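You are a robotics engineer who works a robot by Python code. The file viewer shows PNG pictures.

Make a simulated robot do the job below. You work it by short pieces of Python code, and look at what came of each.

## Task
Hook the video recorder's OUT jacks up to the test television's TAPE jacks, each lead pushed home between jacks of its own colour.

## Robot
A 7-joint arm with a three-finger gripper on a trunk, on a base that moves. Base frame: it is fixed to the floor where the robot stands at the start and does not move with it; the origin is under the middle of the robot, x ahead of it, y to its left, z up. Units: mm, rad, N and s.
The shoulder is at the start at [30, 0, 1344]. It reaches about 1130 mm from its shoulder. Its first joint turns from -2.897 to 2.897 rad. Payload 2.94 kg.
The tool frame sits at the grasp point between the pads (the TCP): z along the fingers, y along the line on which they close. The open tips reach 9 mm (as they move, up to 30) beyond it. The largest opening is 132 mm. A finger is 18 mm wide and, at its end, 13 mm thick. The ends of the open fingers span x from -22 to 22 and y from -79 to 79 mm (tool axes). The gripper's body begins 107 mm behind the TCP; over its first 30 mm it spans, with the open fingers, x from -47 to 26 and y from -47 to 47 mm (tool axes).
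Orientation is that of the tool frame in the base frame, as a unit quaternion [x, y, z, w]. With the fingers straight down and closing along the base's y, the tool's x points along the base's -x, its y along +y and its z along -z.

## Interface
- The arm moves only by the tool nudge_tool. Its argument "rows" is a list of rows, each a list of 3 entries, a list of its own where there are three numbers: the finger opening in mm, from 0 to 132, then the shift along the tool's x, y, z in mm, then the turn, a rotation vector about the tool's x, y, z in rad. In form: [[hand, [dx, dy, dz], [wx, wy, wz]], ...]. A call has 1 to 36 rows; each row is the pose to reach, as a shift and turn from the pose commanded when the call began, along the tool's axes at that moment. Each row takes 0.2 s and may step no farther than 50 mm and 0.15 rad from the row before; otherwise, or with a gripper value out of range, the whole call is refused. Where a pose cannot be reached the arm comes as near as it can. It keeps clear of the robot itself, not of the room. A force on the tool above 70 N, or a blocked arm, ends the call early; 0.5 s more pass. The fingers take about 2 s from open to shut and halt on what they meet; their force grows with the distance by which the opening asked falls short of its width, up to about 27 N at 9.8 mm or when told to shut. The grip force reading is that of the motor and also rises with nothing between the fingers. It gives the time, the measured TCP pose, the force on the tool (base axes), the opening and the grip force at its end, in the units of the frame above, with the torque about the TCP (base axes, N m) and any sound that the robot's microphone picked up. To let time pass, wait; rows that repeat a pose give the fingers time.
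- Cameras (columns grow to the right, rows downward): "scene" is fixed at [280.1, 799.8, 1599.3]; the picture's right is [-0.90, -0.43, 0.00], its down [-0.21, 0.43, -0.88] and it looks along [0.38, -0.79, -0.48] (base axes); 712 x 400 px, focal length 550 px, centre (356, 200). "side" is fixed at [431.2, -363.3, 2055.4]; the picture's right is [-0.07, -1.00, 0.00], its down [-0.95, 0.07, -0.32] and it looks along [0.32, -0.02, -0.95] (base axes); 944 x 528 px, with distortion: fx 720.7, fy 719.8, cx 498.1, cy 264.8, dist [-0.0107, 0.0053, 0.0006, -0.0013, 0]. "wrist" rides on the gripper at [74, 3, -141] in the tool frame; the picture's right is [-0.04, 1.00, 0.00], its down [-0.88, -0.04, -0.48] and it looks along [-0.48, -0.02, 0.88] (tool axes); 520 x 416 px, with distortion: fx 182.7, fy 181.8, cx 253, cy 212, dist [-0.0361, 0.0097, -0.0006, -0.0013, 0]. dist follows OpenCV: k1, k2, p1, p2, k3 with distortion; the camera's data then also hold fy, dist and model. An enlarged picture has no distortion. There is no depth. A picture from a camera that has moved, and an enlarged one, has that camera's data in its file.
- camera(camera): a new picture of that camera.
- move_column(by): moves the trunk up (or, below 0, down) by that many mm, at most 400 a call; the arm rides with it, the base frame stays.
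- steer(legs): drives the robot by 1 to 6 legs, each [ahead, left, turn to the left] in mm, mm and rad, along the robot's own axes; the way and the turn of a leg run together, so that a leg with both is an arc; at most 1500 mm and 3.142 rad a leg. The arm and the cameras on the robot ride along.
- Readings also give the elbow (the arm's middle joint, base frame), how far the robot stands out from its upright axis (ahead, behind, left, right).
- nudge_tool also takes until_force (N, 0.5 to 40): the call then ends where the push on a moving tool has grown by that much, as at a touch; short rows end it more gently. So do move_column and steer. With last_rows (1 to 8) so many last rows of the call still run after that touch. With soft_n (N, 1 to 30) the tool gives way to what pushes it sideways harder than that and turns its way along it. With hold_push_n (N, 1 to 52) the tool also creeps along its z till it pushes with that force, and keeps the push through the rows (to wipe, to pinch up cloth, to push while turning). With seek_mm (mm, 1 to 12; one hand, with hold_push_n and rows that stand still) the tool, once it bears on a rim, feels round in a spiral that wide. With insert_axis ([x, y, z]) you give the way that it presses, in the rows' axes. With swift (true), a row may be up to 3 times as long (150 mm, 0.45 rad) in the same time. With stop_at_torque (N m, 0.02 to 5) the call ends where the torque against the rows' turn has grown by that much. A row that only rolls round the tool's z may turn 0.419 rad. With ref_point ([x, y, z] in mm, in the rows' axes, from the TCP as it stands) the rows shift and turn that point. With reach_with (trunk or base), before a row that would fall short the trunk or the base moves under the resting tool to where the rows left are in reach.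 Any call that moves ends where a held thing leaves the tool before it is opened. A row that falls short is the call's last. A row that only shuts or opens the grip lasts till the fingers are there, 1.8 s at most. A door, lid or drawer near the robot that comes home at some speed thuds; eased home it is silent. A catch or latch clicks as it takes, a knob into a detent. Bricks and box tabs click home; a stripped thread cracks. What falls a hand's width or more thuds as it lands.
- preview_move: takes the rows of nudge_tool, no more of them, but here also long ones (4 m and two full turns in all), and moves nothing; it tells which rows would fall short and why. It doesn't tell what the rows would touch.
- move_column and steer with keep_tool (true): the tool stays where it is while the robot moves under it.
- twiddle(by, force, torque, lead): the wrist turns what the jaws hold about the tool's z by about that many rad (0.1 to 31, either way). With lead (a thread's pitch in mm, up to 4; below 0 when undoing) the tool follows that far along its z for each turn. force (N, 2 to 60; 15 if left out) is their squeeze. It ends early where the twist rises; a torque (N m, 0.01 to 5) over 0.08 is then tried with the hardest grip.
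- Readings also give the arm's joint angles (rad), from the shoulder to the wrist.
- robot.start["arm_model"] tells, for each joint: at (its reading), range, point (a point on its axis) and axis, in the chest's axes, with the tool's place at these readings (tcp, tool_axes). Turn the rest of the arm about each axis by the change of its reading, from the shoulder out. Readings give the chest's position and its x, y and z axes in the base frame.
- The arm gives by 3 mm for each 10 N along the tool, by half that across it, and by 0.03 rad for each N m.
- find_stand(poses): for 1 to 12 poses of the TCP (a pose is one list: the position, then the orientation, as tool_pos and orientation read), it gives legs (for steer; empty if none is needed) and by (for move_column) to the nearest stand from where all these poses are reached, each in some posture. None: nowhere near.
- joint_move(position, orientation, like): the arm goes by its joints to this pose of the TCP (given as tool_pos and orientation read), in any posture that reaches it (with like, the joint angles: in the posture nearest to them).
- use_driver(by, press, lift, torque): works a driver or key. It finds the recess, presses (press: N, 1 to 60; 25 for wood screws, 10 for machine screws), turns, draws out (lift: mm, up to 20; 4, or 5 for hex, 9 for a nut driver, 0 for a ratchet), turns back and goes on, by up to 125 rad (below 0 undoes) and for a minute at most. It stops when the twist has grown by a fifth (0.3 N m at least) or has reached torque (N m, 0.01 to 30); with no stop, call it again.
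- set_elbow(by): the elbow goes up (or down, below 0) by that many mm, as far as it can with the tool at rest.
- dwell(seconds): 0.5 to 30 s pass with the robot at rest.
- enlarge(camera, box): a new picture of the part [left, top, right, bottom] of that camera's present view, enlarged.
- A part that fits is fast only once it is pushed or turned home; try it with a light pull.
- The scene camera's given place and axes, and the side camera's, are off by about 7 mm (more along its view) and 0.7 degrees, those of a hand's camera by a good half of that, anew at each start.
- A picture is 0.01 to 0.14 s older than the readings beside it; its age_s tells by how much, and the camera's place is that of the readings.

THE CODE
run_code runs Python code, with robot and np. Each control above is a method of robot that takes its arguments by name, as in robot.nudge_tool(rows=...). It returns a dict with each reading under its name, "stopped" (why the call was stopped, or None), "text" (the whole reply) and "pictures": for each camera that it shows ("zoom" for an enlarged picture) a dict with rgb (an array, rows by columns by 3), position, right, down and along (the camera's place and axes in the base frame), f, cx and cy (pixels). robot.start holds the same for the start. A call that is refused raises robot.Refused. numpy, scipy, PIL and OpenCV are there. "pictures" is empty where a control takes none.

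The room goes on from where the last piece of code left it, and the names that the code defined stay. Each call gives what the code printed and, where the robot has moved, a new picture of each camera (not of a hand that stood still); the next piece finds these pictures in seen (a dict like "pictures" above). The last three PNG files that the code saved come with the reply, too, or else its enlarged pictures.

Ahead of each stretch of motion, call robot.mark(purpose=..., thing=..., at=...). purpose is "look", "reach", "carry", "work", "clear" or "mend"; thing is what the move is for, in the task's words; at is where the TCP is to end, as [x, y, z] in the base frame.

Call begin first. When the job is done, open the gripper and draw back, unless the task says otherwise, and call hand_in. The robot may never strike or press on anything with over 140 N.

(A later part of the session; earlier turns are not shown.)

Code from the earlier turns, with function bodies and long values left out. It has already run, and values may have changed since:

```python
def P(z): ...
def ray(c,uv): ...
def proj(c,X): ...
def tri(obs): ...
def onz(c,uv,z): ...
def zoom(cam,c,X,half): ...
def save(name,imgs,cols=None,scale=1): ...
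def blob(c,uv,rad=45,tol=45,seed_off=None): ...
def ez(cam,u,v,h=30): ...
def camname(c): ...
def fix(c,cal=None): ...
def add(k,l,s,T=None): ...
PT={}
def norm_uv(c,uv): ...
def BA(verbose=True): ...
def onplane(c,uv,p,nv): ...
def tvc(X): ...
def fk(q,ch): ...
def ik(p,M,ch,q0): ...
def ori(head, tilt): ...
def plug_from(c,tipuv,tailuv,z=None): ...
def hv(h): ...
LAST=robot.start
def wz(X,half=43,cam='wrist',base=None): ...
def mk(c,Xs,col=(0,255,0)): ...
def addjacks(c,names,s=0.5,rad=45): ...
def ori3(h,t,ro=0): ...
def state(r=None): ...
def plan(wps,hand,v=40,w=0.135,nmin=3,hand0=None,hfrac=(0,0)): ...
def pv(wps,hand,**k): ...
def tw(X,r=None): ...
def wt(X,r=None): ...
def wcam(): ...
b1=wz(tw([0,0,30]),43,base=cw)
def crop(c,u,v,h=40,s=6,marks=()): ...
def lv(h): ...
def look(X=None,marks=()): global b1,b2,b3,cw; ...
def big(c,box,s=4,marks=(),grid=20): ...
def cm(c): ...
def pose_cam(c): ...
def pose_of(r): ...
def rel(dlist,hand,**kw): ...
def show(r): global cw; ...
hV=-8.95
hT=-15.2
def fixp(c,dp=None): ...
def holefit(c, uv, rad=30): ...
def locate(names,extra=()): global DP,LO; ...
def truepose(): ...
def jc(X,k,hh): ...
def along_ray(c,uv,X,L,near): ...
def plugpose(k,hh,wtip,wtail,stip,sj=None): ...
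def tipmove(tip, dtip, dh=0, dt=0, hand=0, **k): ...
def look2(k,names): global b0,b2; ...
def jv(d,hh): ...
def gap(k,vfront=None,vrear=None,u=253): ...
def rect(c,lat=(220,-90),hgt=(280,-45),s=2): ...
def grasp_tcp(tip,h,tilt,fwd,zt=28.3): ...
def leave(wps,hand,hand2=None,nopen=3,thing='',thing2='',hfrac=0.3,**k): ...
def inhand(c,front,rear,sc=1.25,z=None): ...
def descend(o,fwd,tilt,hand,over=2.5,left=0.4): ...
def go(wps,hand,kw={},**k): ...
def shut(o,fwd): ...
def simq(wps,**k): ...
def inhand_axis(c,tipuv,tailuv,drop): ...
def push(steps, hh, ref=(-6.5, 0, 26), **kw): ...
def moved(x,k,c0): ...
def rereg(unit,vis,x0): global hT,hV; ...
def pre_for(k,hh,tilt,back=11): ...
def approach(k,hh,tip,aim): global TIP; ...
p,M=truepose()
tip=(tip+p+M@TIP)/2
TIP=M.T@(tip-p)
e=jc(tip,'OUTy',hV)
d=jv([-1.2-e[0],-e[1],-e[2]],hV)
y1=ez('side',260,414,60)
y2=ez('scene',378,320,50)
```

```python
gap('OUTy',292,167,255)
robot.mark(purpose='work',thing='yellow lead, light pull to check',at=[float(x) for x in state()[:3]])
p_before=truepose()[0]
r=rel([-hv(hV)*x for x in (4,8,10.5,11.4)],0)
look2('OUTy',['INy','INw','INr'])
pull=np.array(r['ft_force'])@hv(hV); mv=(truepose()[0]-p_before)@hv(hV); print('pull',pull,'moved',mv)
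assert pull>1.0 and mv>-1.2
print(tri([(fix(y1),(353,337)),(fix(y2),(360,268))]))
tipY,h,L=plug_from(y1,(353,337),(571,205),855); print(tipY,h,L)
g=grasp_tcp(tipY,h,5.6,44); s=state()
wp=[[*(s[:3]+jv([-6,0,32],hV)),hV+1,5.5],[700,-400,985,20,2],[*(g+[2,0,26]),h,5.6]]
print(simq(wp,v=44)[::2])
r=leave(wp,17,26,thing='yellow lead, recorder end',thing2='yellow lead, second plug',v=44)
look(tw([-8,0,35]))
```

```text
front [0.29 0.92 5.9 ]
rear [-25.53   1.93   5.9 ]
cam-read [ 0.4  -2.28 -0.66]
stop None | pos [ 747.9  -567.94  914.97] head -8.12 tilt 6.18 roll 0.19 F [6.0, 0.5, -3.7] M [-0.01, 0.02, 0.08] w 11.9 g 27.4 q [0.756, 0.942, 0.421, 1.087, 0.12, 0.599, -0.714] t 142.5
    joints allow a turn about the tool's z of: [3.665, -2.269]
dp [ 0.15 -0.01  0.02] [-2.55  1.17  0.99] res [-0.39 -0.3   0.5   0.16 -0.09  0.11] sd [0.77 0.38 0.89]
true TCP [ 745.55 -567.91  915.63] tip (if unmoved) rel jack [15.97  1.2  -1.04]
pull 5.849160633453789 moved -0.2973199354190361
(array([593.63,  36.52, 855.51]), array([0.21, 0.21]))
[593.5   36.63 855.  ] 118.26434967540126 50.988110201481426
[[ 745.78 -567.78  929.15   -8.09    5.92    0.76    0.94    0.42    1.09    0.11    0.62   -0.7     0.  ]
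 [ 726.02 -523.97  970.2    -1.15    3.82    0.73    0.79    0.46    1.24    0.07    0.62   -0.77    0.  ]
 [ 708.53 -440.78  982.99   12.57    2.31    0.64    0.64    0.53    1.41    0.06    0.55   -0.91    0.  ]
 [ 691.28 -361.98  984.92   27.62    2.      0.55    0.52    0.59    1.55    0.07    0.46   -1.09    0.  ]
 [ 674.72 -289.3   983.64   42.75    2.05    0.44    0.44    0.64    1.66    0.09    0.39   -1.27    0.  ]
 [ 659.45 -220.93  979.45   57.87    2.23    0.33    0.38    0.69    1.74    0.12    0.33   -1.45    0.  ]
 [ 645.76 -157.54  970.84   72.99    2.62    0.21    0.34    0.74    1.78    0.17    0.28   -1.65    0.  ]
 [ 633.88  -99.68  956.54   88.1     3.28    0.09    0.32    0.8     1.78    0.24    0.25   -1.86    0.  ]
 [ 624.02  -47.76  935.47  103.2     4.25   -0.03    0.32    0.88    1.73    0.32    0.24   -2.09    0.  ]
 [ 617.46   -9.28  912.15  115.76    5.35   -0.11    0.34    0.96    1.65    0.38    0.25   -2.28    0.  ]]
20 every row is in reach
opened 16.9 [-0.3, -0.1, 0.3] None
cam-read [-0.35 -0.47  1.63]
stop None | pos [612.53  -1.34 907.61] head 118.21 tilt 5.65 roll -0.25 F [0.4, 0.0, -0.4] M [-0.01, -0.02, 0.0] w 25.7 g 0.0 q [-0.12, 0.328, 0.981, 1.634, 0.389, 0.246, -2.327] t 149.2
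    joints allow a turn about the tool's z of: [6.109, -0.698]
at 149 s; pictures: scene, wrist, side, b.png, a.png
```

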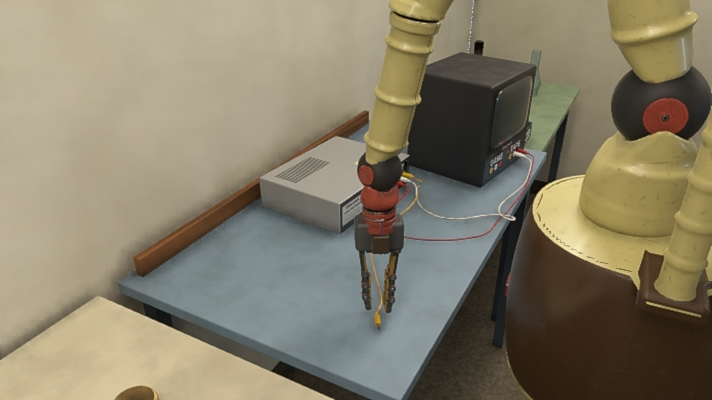

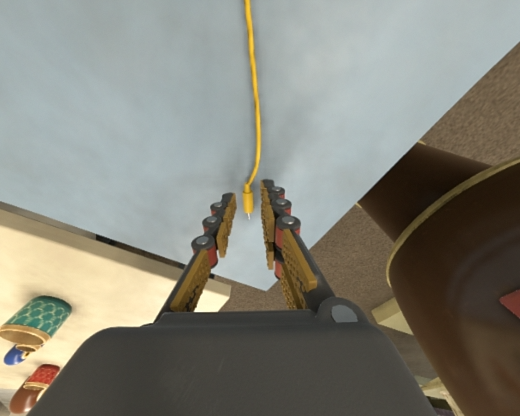

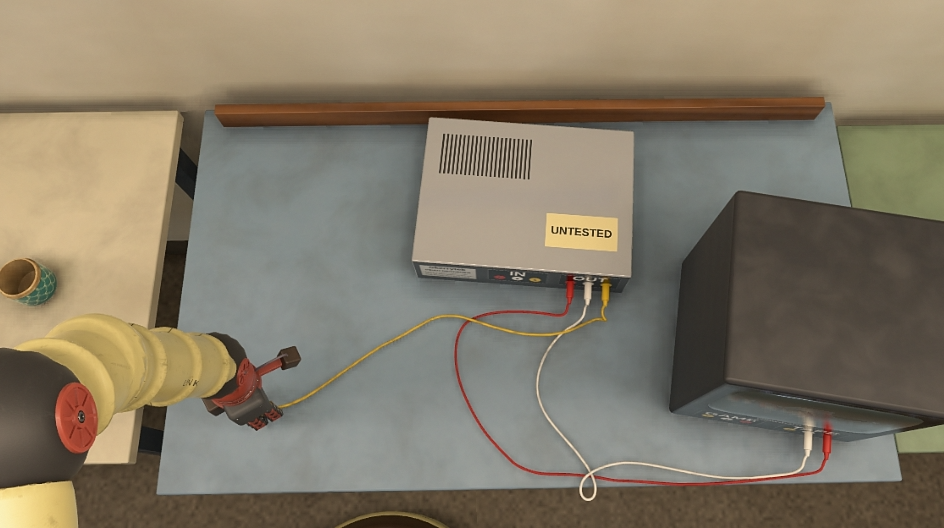

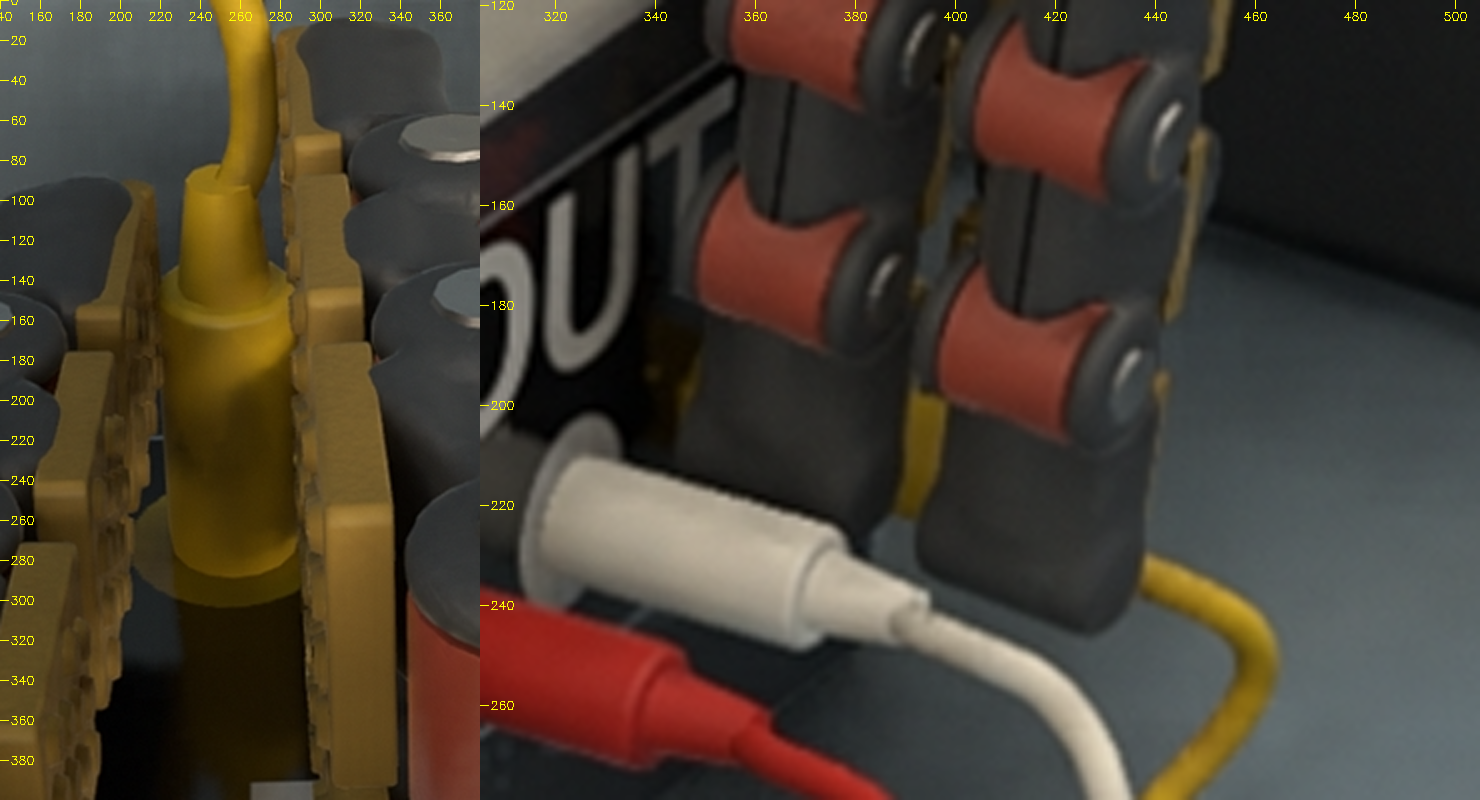

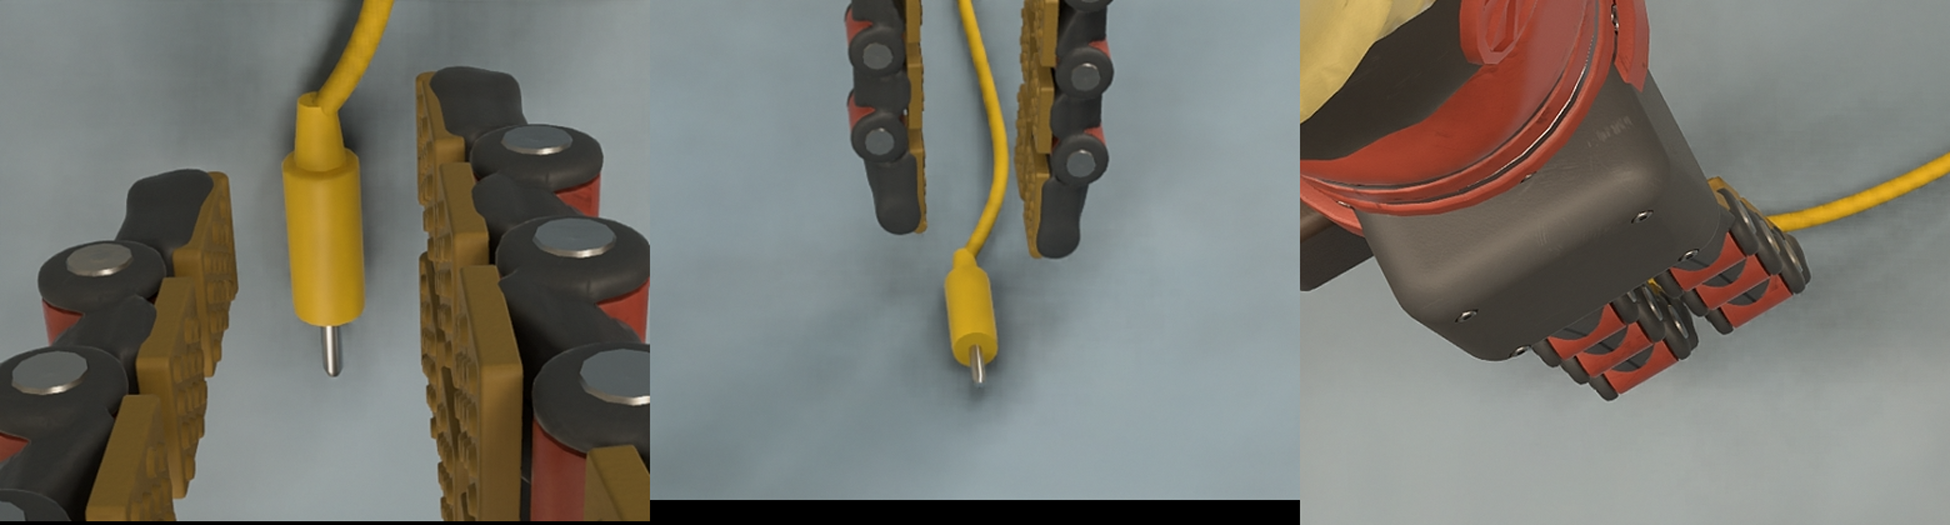

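```python
o=inhand(b1,(329,326),(321,177))
r=descend(o,29,5.6,26,left=0.2,over=3.5)
look(tw([-8,0,28]))
```

```text
body front fwd, left, tcp height, dhead, len [30.51 -0.91 57.93 -0.56 26.72]
move [  0.27   1.85 -26.11]
cam-read [-0.71 -0.46 -0.43]
stop stopped in row 12: the force on the tool changed by as much as was asked; the commanded pose now lies on the row's line, as far along as the tool got | pos [613.35   0.27 881.28] head 118.30 tilt 5.47 roll 0.20 F [-0.2, -1.2, 1.9] M [-0.09, 0.0, -0.02] w 25.7 g 0.3 q [-0.129, 0.384, 1.007, 1.576, 0.407, 0.225, -2.337] t 152.1
    joints allow a turn about the tool's z of: [6.283, -0.698]
    stopped in row 12: the force on the tool changed by as much as was asked; the commanded pose now lies on the row's line, as far along as the tool got
at 152 s; pictures: scene, wrist, side, a.png
```

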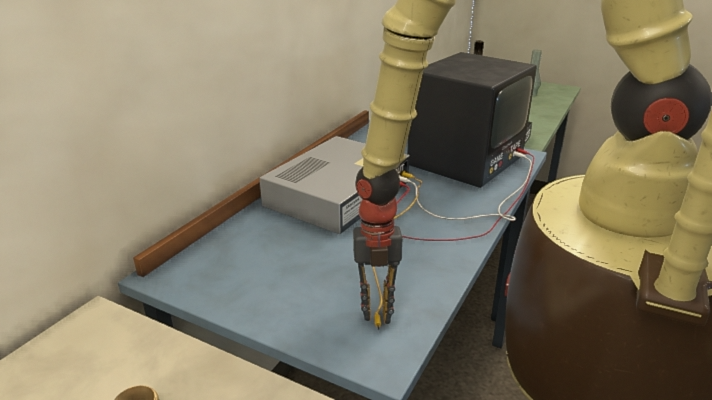

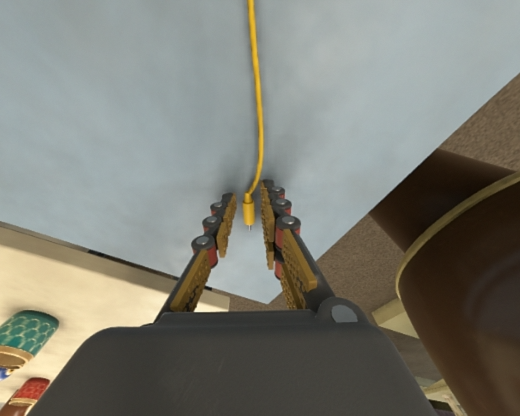

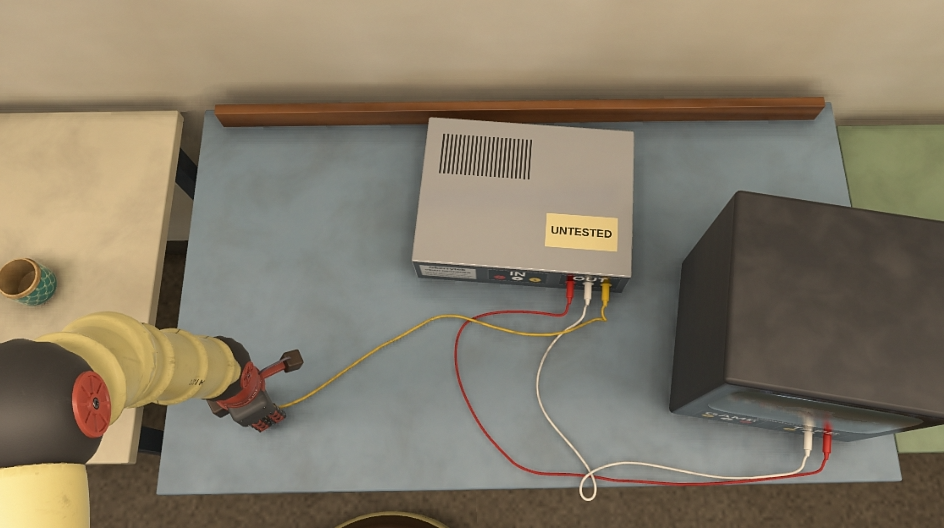

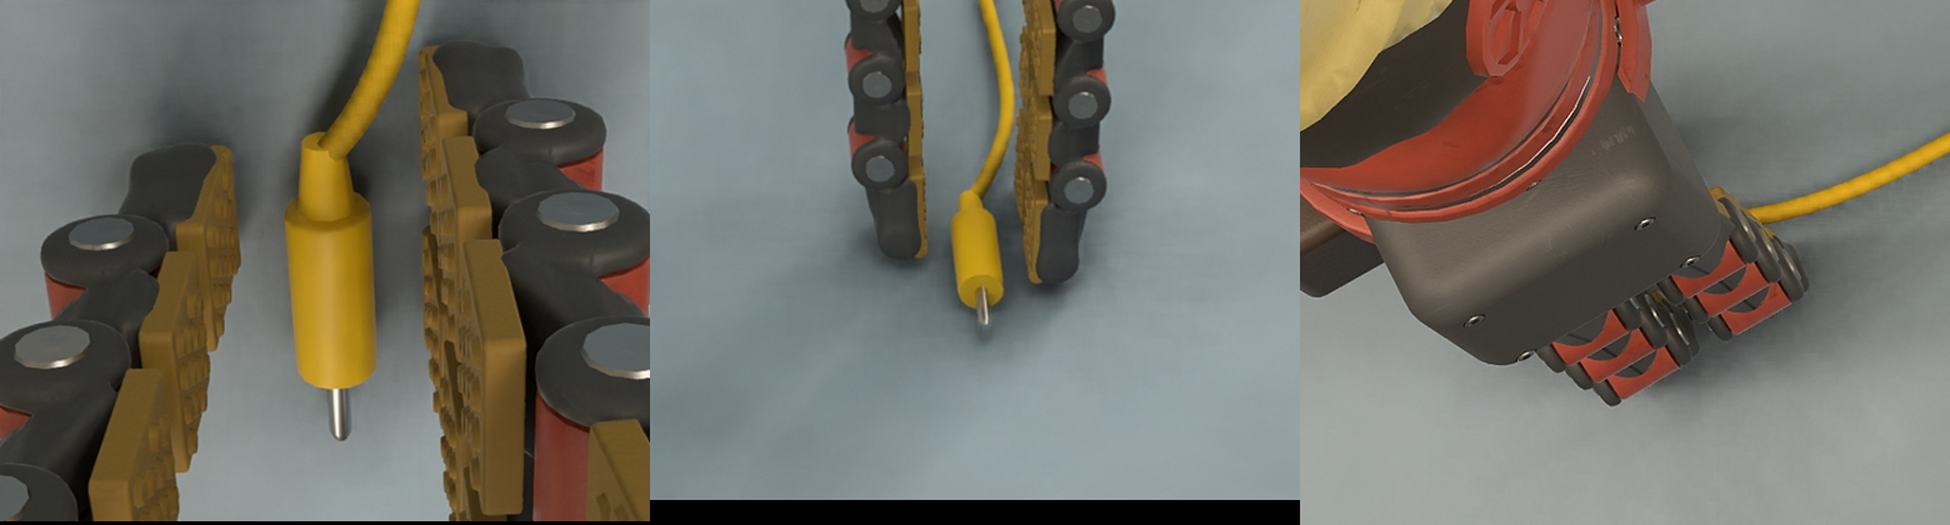

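```python
o=inhand(b1,(337,388),(328,227),z=LAST['_cam'][0][2]-32.2+11.9)
d=jv([np.clip(o[0]-29.7,-2,2),0,0],state()[3]); dz=np.array([0,0,-2.0])
r=rel([d*0.7,d+dz*0.35,d+dz*0.75,d+dz,d+dz],0)
look(tw([-8,0,28]))
```

```text
body front fwd, left, tcp height, dhead, len [28.04  0.58 30.57 -0.44 26.73]
cam-read [-1.45 -1.35  0.36]
stop None | pos [613.78  -1.18 880.38] head 118.22 tilt 5.56 roll 0.43 F [-1.9, -0.8, 5.1] M [0.02, 0.08, 0.01] w 12.0 g 27.0 q [-0.126, 0.393, 1.002, 1.573, 0.398, 0.229, -2.332] t 153.2
    joints allow a turn about the tool's z of: [6.283, -0.698]
at 153 s; pictures: scene, wrist, side, a.png
```

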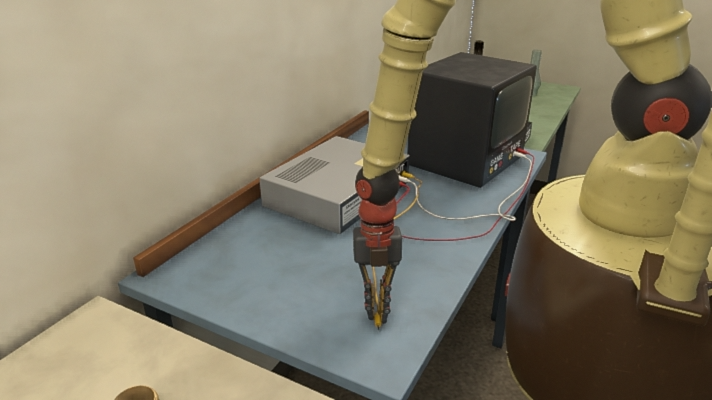

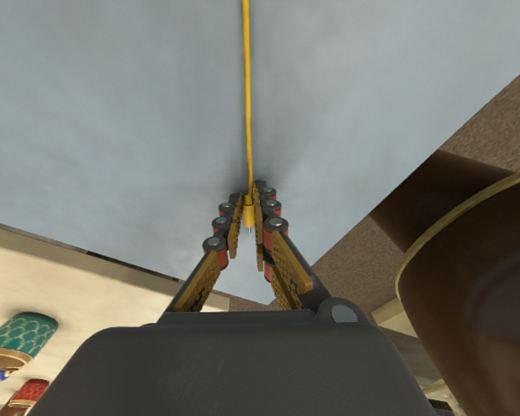

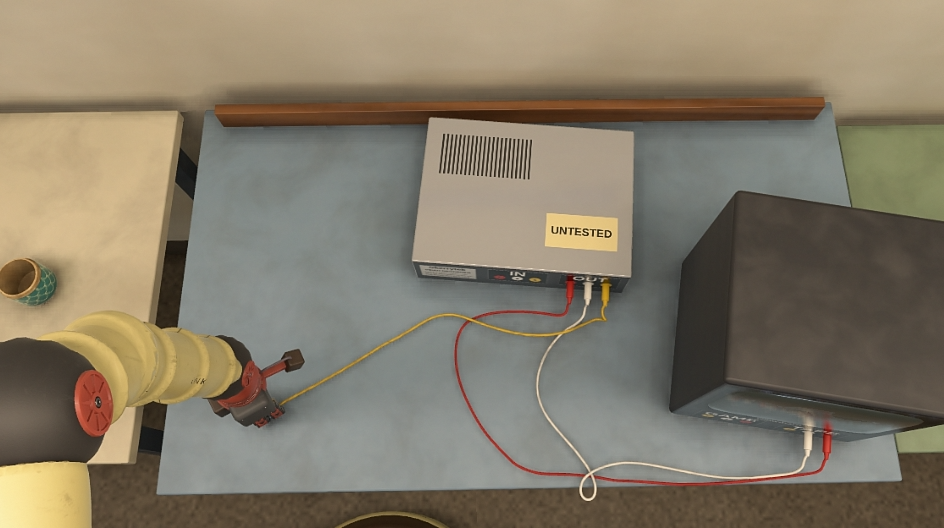

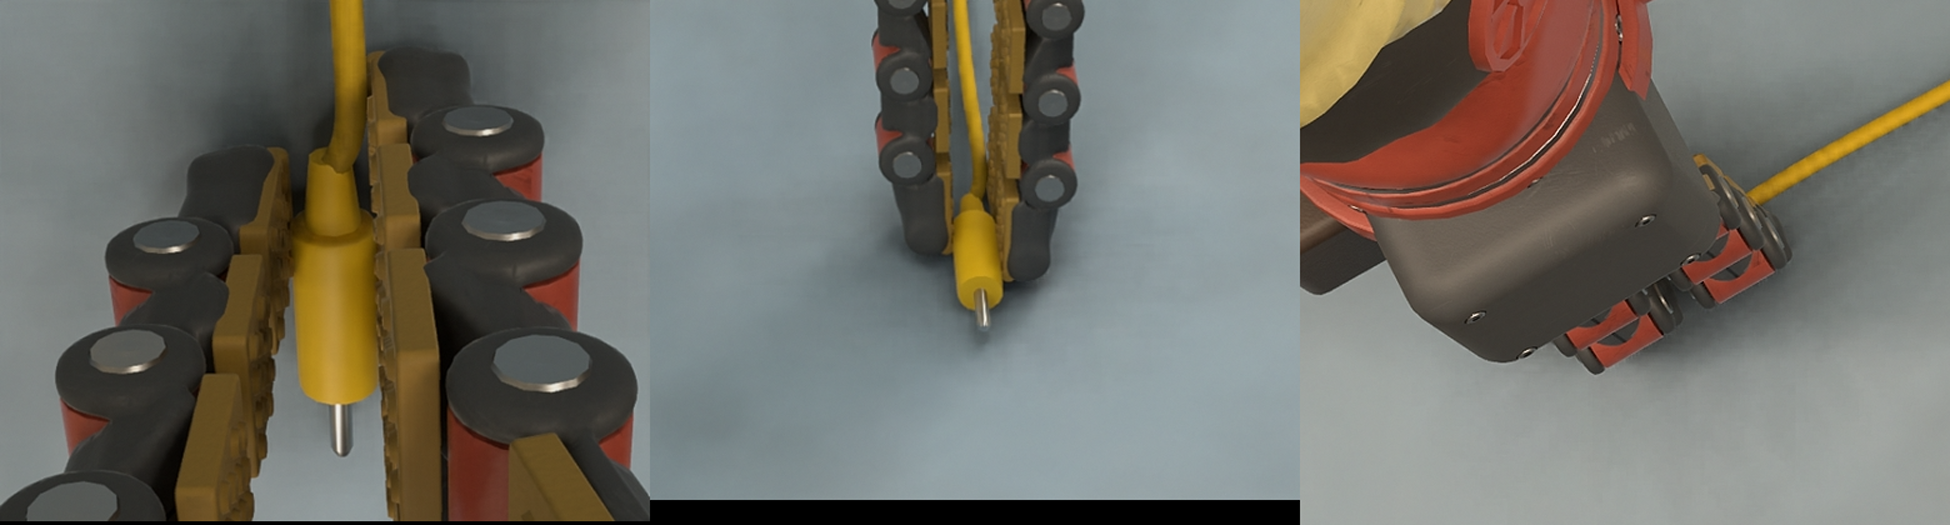

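```python
TIP=inhand_axis(b1,(342/1.25,457/1.25-8.5),(331/1.25,156/1.25),25.3)
pre=pre_for('TAPEy',hT,8.5,14)+jv([0,1.5,5],hT)
robot.mark(purpose='carry',thing='yellow lead, to the television TAPE yellow jack',at=[float(x) for x in pre+hv(hT)*12-[0,0,5]])
s=state()
wp=[[s[0]+8,s[1]-16,925,115,5],[665,-290,1005,45,1.5],[470,-620,985,-9,5],[*(pre+jv([-14,18,28],hT)),hT+0.7,8],[*pre,hT+0.7,8.5]]
print(simq(wp,v=42)[::2])
r=go(wp,0,v=42)
if not r['stopped']: look2('TAPEy',['TAPEy','GAMEr','GAMEw','GAMEy'])
```

```text
tip [-40.52  -0.2   29.38] tail [ 8.93  0.9  24.56] L 49.696071023960606
[[ 615.94   -4.81  893.67  117.52    5.41   -0.1     0.38    0.98    1.6     0.37    0.24   -2.31    0.  ]
 [ 629.69  -43.13  945.44  108.83    4.4    -0.02    0.3     0.9     1.69    0.27    0.29   -2.14    0.  ]
 [ 643.26  -99.98  972.95   93.45    3.31    0.1     0.27    0.84    1.73    0.19    0.32   -1.91    0.  ]
 [ 653.37 -155.7   989.44   78.06    2.48    0.21    0.27    0.8     1.72    0.13    0.36   -1.69    0.  ]
 [ 660.88 -213.94  999.94   62.66    1.85    0.32    0.3     0.76    1.69    0.09    0.4    -1.49    0.  ]
 [ 664.9  -279.25 1004.89   47.25    1.51    0.44    0.34    0.73    1.63    0.06    0.44   -1.32    0.  ]
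 [ 646.35 -352.11 1004.01   31.83    1.72    0.58    0.37    0.71    1.59    0.06    0.46   -1.19    0.  ]
 [ 598.44 -420.36 1001.01   17.49    2.34    0.74    0.38    0.71    1.59    0.08    0.45   -1.12    0.  ]
 [ 545.22 -484.82  996.8     5.57    3.14    0.9     0.4     0.71    1.57    0.11    0.44   -1.1     0.  ]
 [ 496.72 -552.72  991.28   -3.91    4.08    1.05    0.46    0.69    1.5     0.13    0.47   -1.1     0.  ]
 [ 468.21 -630.45  983.95   -9.39    5.14    1.16    0.57    0.63    1.36    0.14    0.54   -1.12    0.  ]
 [ 456.82 -712.56  972.62  -11.77    6.42    1.23    0.75    0.54    1.16    0.16    0.64   -1.15    0.  ]
 [ 450.78 -792.34  948.99  -13.      7.9     1.28    0.98    0.42    0.92    0.17    0.76   -1.18    0.  ]
 [ 460.08 -817.8   918.53  -13.      8.5     1.28    1.13    0.36    0.79    0.18    0.8    -1.18    0.  ]]
cam-read [-1.47  0.23 -0.06]
stop None | pos [ 460.37 -818.28  916.37] head -12.75 tilt 8.81 roll 0.28 F [-0.6, 0.6, -0.5] M [-0.01, 0.05, 0.04] w 11.5 g 27.1 q [1.278, 1.08, 0.393, 0.827, 0.195, 0.773, -1.194] t 159.9
    joints allow a turn about the tool's z of: [4.189, -1.745]
dp [-0.01 -0.    0.05] [-2.44 -0.29  1.25] res [-0.19  0.04  0.16 -0.11 -0.02  0.1   0.04 -0.06] sd [0.36 0.29 0.43]
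true TCP [ 457.19 -818.46  917.6 ] tip (if unmoved) rel jack [-14.01   2.52   3.08]
at 160 s; pictures: scene, wrist, side, b.png
```

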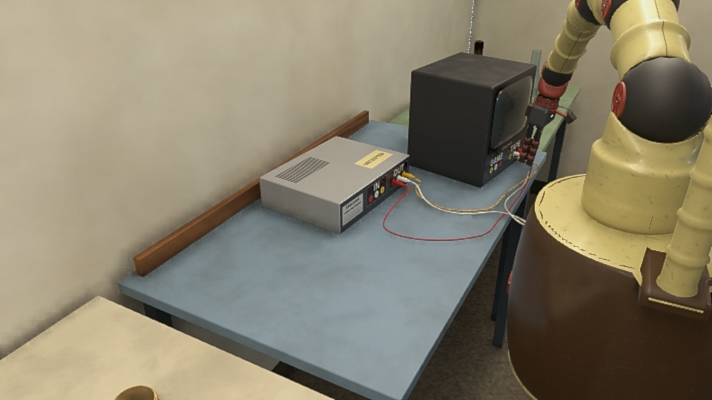

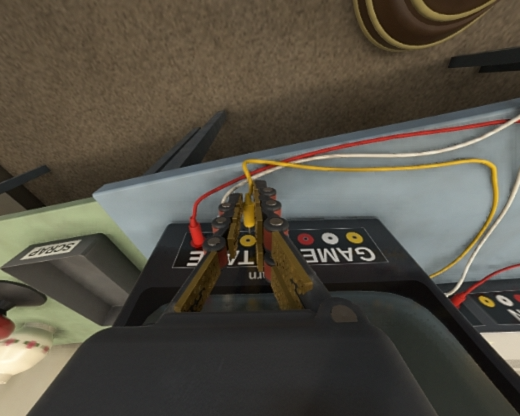

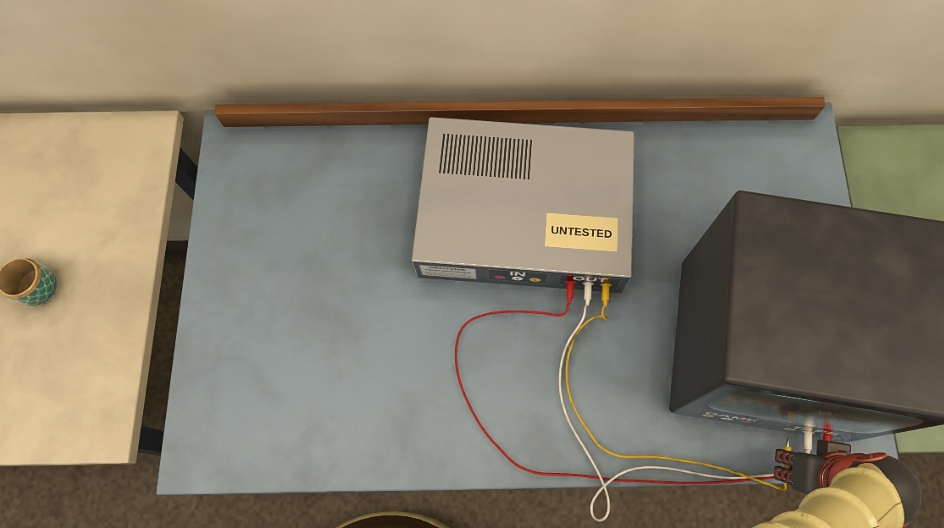

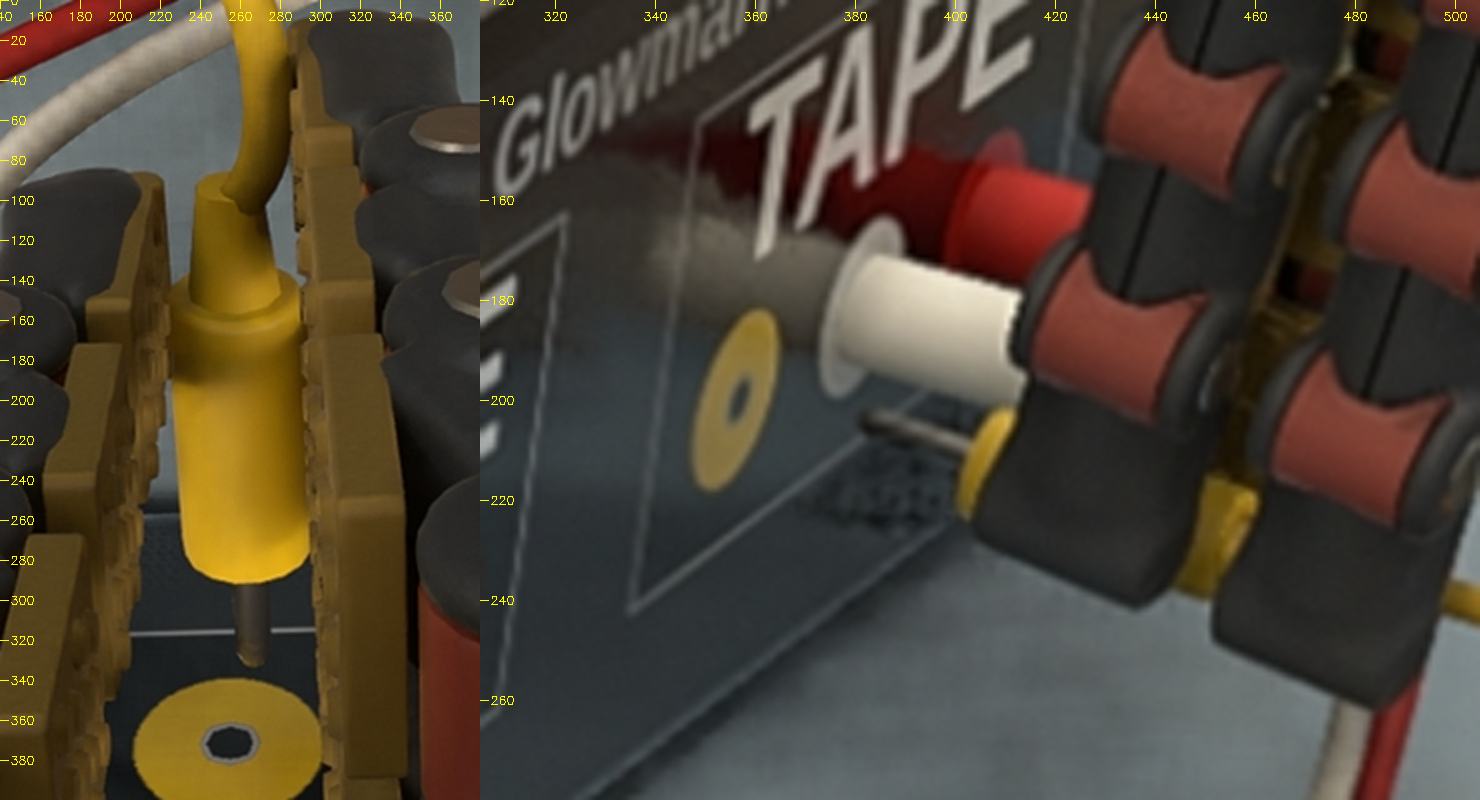

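```python
tip,a=plugpose('TAPEy',hT,(266.7,324.5),(254.5,94),(384,204),('TAPEy',(356.5,200)))
r=approach('TAPEy',hT,tip,[-3.0,0.8,1.0])
look2('TAPEy',['TAPEy','GAMEr','GAMEw','GAMEy'])
```

```text
off [-0.63  0.01] err [0.01 0.01] tip rel jack (fwd,left,up) [-14.32   2.86   3.32] head 0.46 pitch 4.07 tip in tool [-41.85   0.1   29.26]
cam-read [-0.66 -0.33 -0.29]
stop None | pos [ 472.87 -822.47  913.46] head -12.71 tilt 8.75 roll 0.20 F [0.4, 1.3, -0.3] M [-0.04, 0.04, 0.0] w 11.5 g 27.0 q [1.264, 1.108, 0.375, 0.798, 0.19, 0.789, -1.175] t 161.2
    joints allow a turn about the tool's z of: [4.189, -1.745]
dp [ 0.14 -0.03  0.02] [-3.35  0.85  1.56] res [-0.11 -0.04 -0.01 -0.19 -0.1   0.12  0.23  0.06] sd [0.34 0.24 0.41]
true TCP [ 469.2  -821.78  914.87] tip (if unmoved) rel jack [-1.72  2.35  0.45]
at 161 s; pictures: scene, wrist, side, b.png
```

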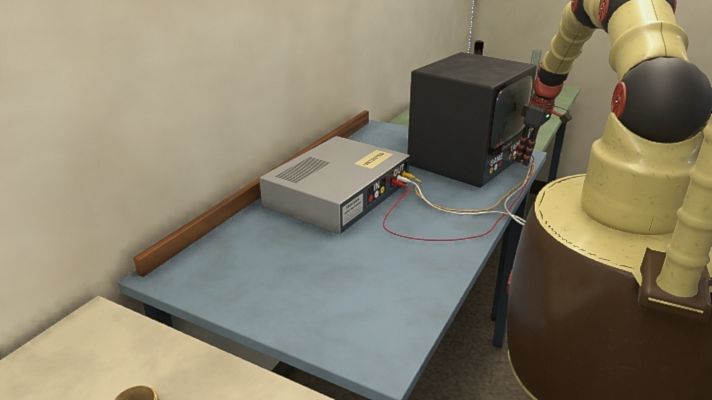

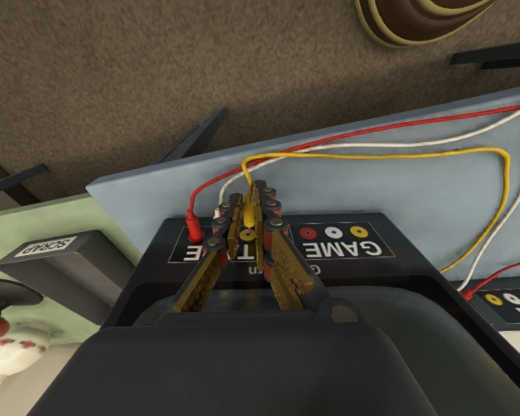

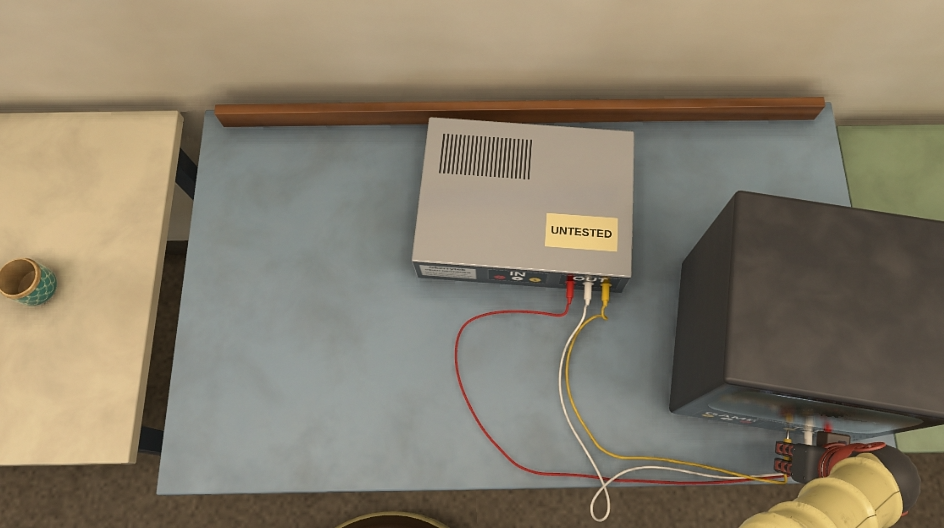

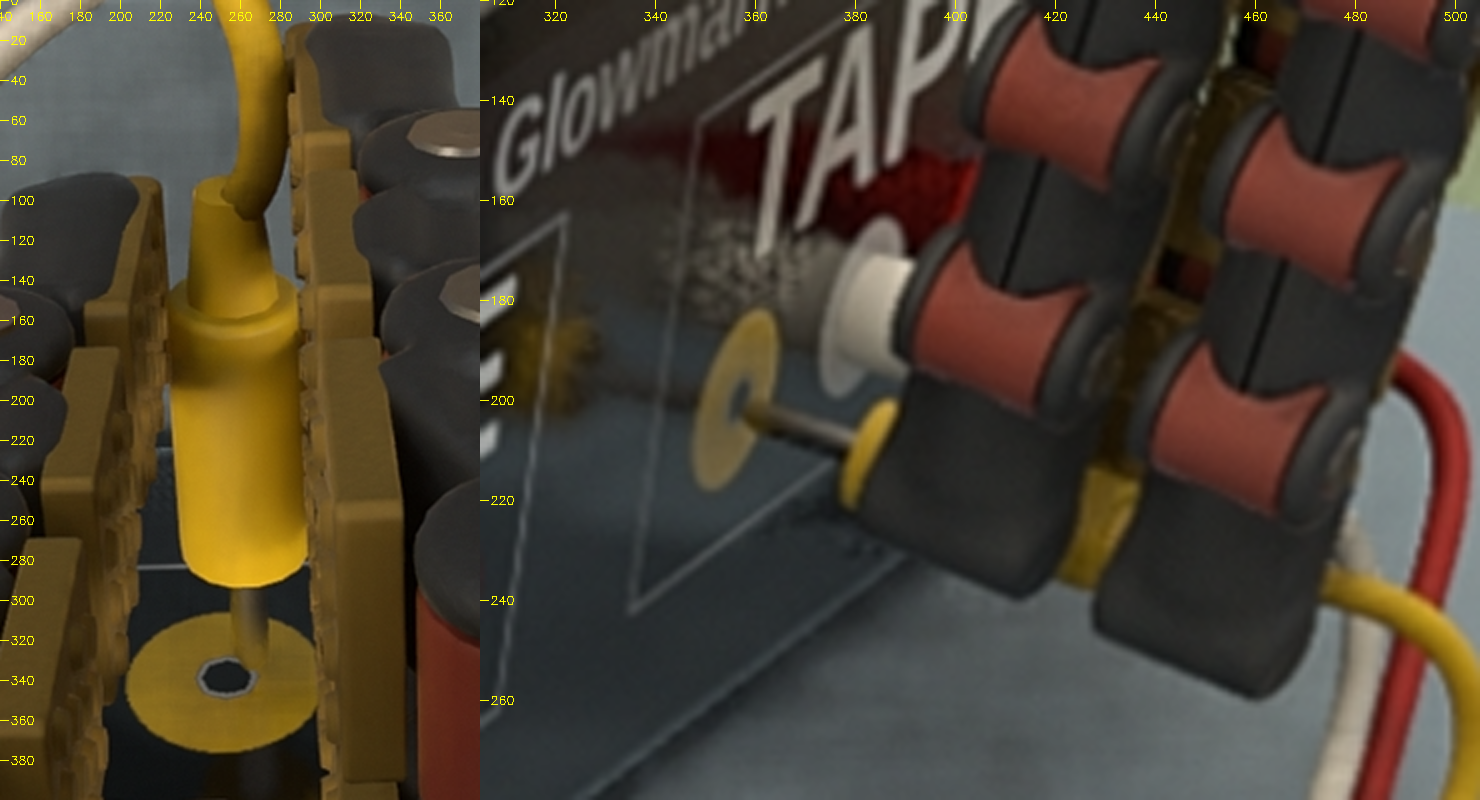

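```python
tip,a=plugpose('TAPEy',hT,(265.5,327),(253,96),(361,202.6),('TAPEy',(356.5,200)))
p,M=truepose(); tip=(tip+p+M@TIP)/2; TIP=M.T@(tip-p)
e=jc(tip,'TAPEy',hT); print(e); d=jv([0.3,-e[1],-e[2]],hT)
r=rel([d*0.6,d],0)
look2('TAPEy',['GAMEr','GAMEw','GAMEy'])
```

```text
off [-0.63  0.01] err [0.09 0.09] tip rel jack (fwd,left,up) [-1.92  2.5   0.58] head 0.56 pitch 4.02 tip in tool [-41.81   0.09  29.24]
[-1.82  2.42  0.52]
cam-read [-1.03  0.02  0.08]
stop None | pos [ 472.08 -824.29  912.84] head -12.75 tilt 8.80 roll 0.23 F [0.0, -0.9, -0.1] M [0.0, -0.01, 0.0] w 11.5 g 26.9 q [1.265, 1.119, 0.37, 0.789, 0.19, 0.794, -1.176] t 162.1
    joints allow a turn about the tool's z of: [4.189, -1.745]
dp [ 0.1  -0.02  0.04] [-2.78 -0.26  0.27] res [-0.05 -0.15 -0.33  0.02  0.36  0.09] sd [0.68 0.27 0.7 ]
true TCP [ 468.79 -824.54  913.15] tip (if unmoved) rel jack [-1.52 -0.39 -1.12]
at 162 s; pictures: scene, wrist, side, b.png
```

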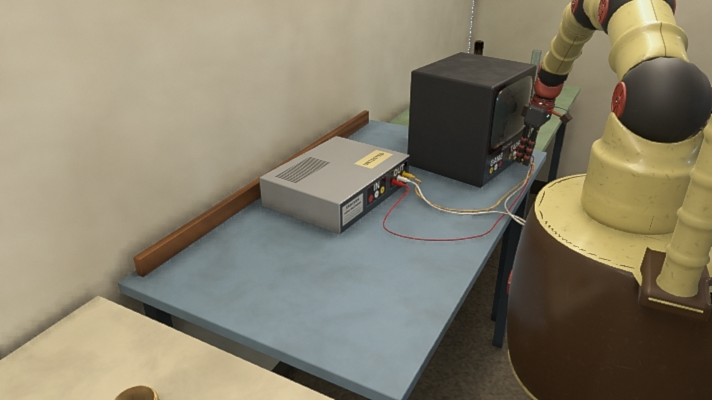

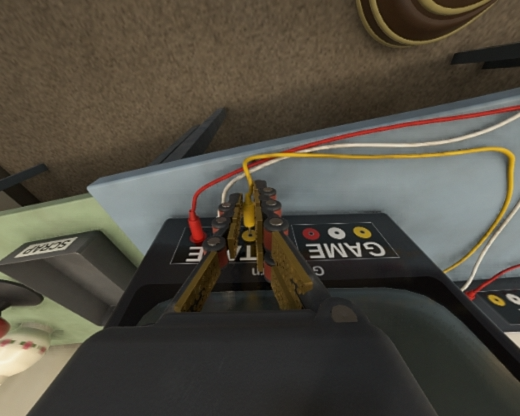

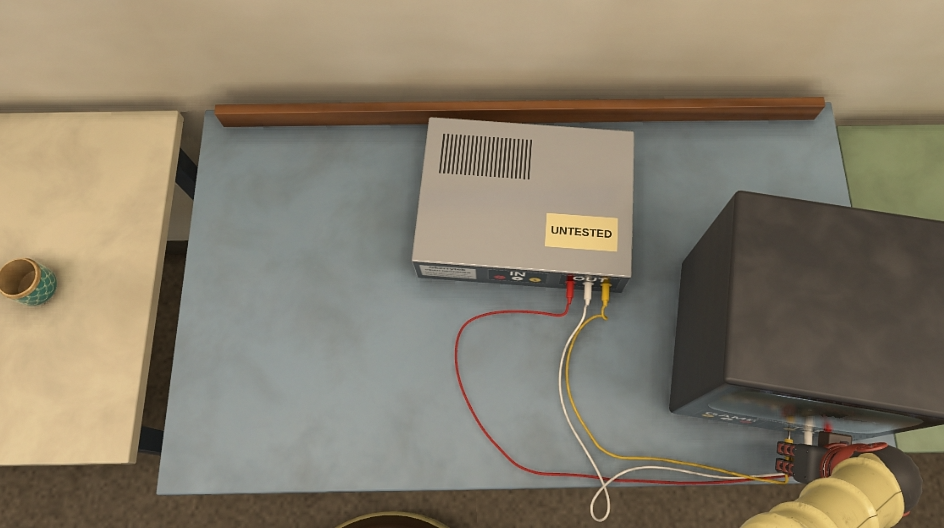

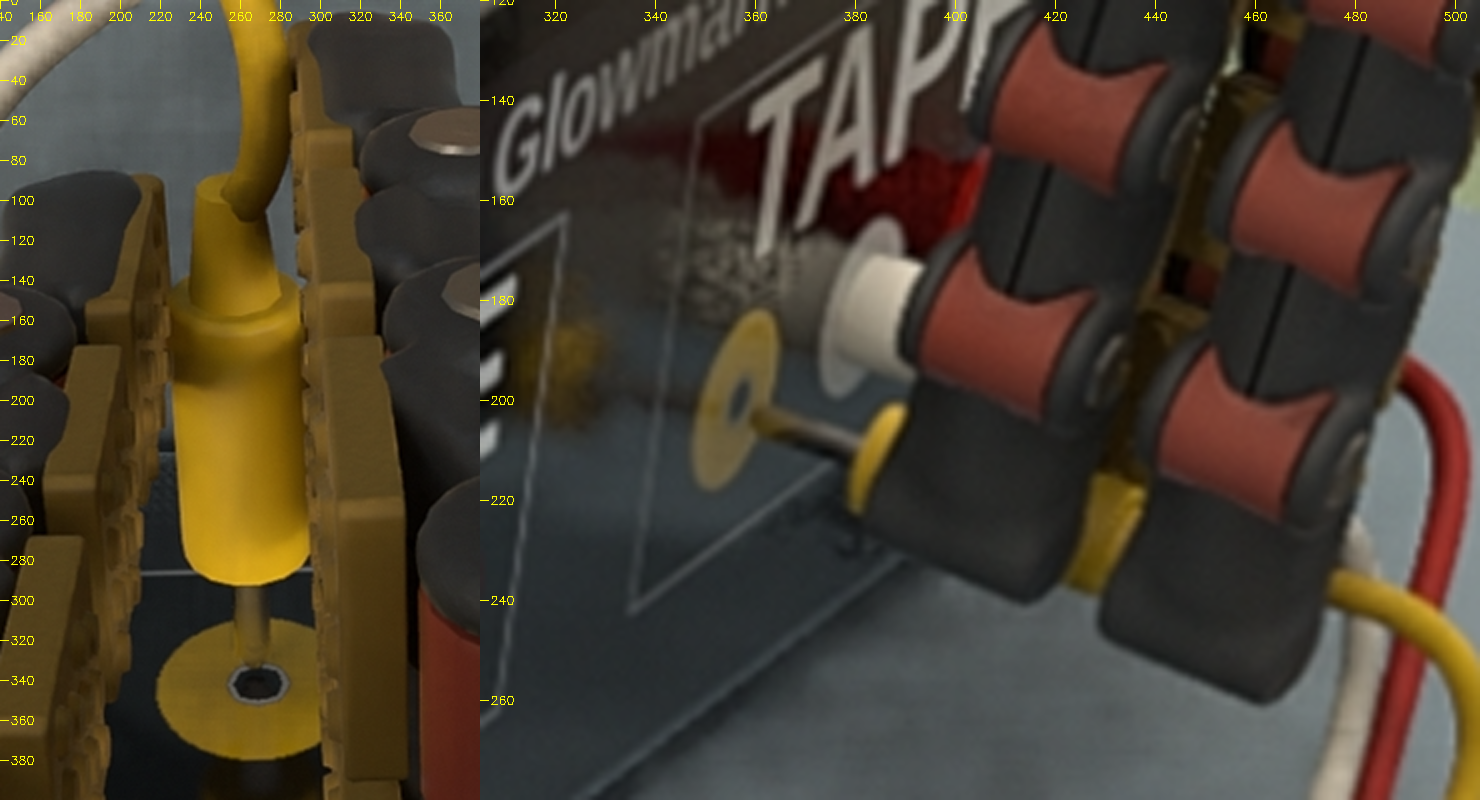

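```python
robot.mark(purpose='work',thing='yellow lead, push home in the television TAPE yellow jack',at=[float(x) for x in state()[:3]+hv(hT)*15])
r=push([(x,0.3,0.95+0.035*x,float(np.clip((x-9)*0.15,0,2.2))) for x in (0.7,2.5,5.5,9,12,15,18,20.5,22.5,24,25)],hT,ref=(-33,0,29),until_force=25)
try: look2('TAPEy',['GAMEr','GAMEw','GAMEy'])
except Exception as ex: print(ex)
```

```text
cam-read [-1.26 -1.03 -0.87]
stop None | pos [ 487.87 -827.62  912.66] head -13.02 tilt 10.12 roll 0.45 F [-18.9, 3.6, 2.8] M [0.06, 0.37, -0.01] w 12.0 g 27.4 q [1.251, 1.152, 0.349, 0.754, 0.215, 0.81, -1.169] t 164.5
    joints allow a turn about the tool's z of: [4.189, -1.745]
dp [ 0.25 -0.04  0.05] [-5.52  1.79  1.06] res [-0.21 -0.31 -0.29 -0.13  0.52  0.36] sd [0.65 0.24 0.69]
true TCP [ 481.72 -826.34  913.28] tip (if unmoved) rel jack [11.95  0.86  0.03]
at 165 s; pictures: scene, wrist, side, b.png
```

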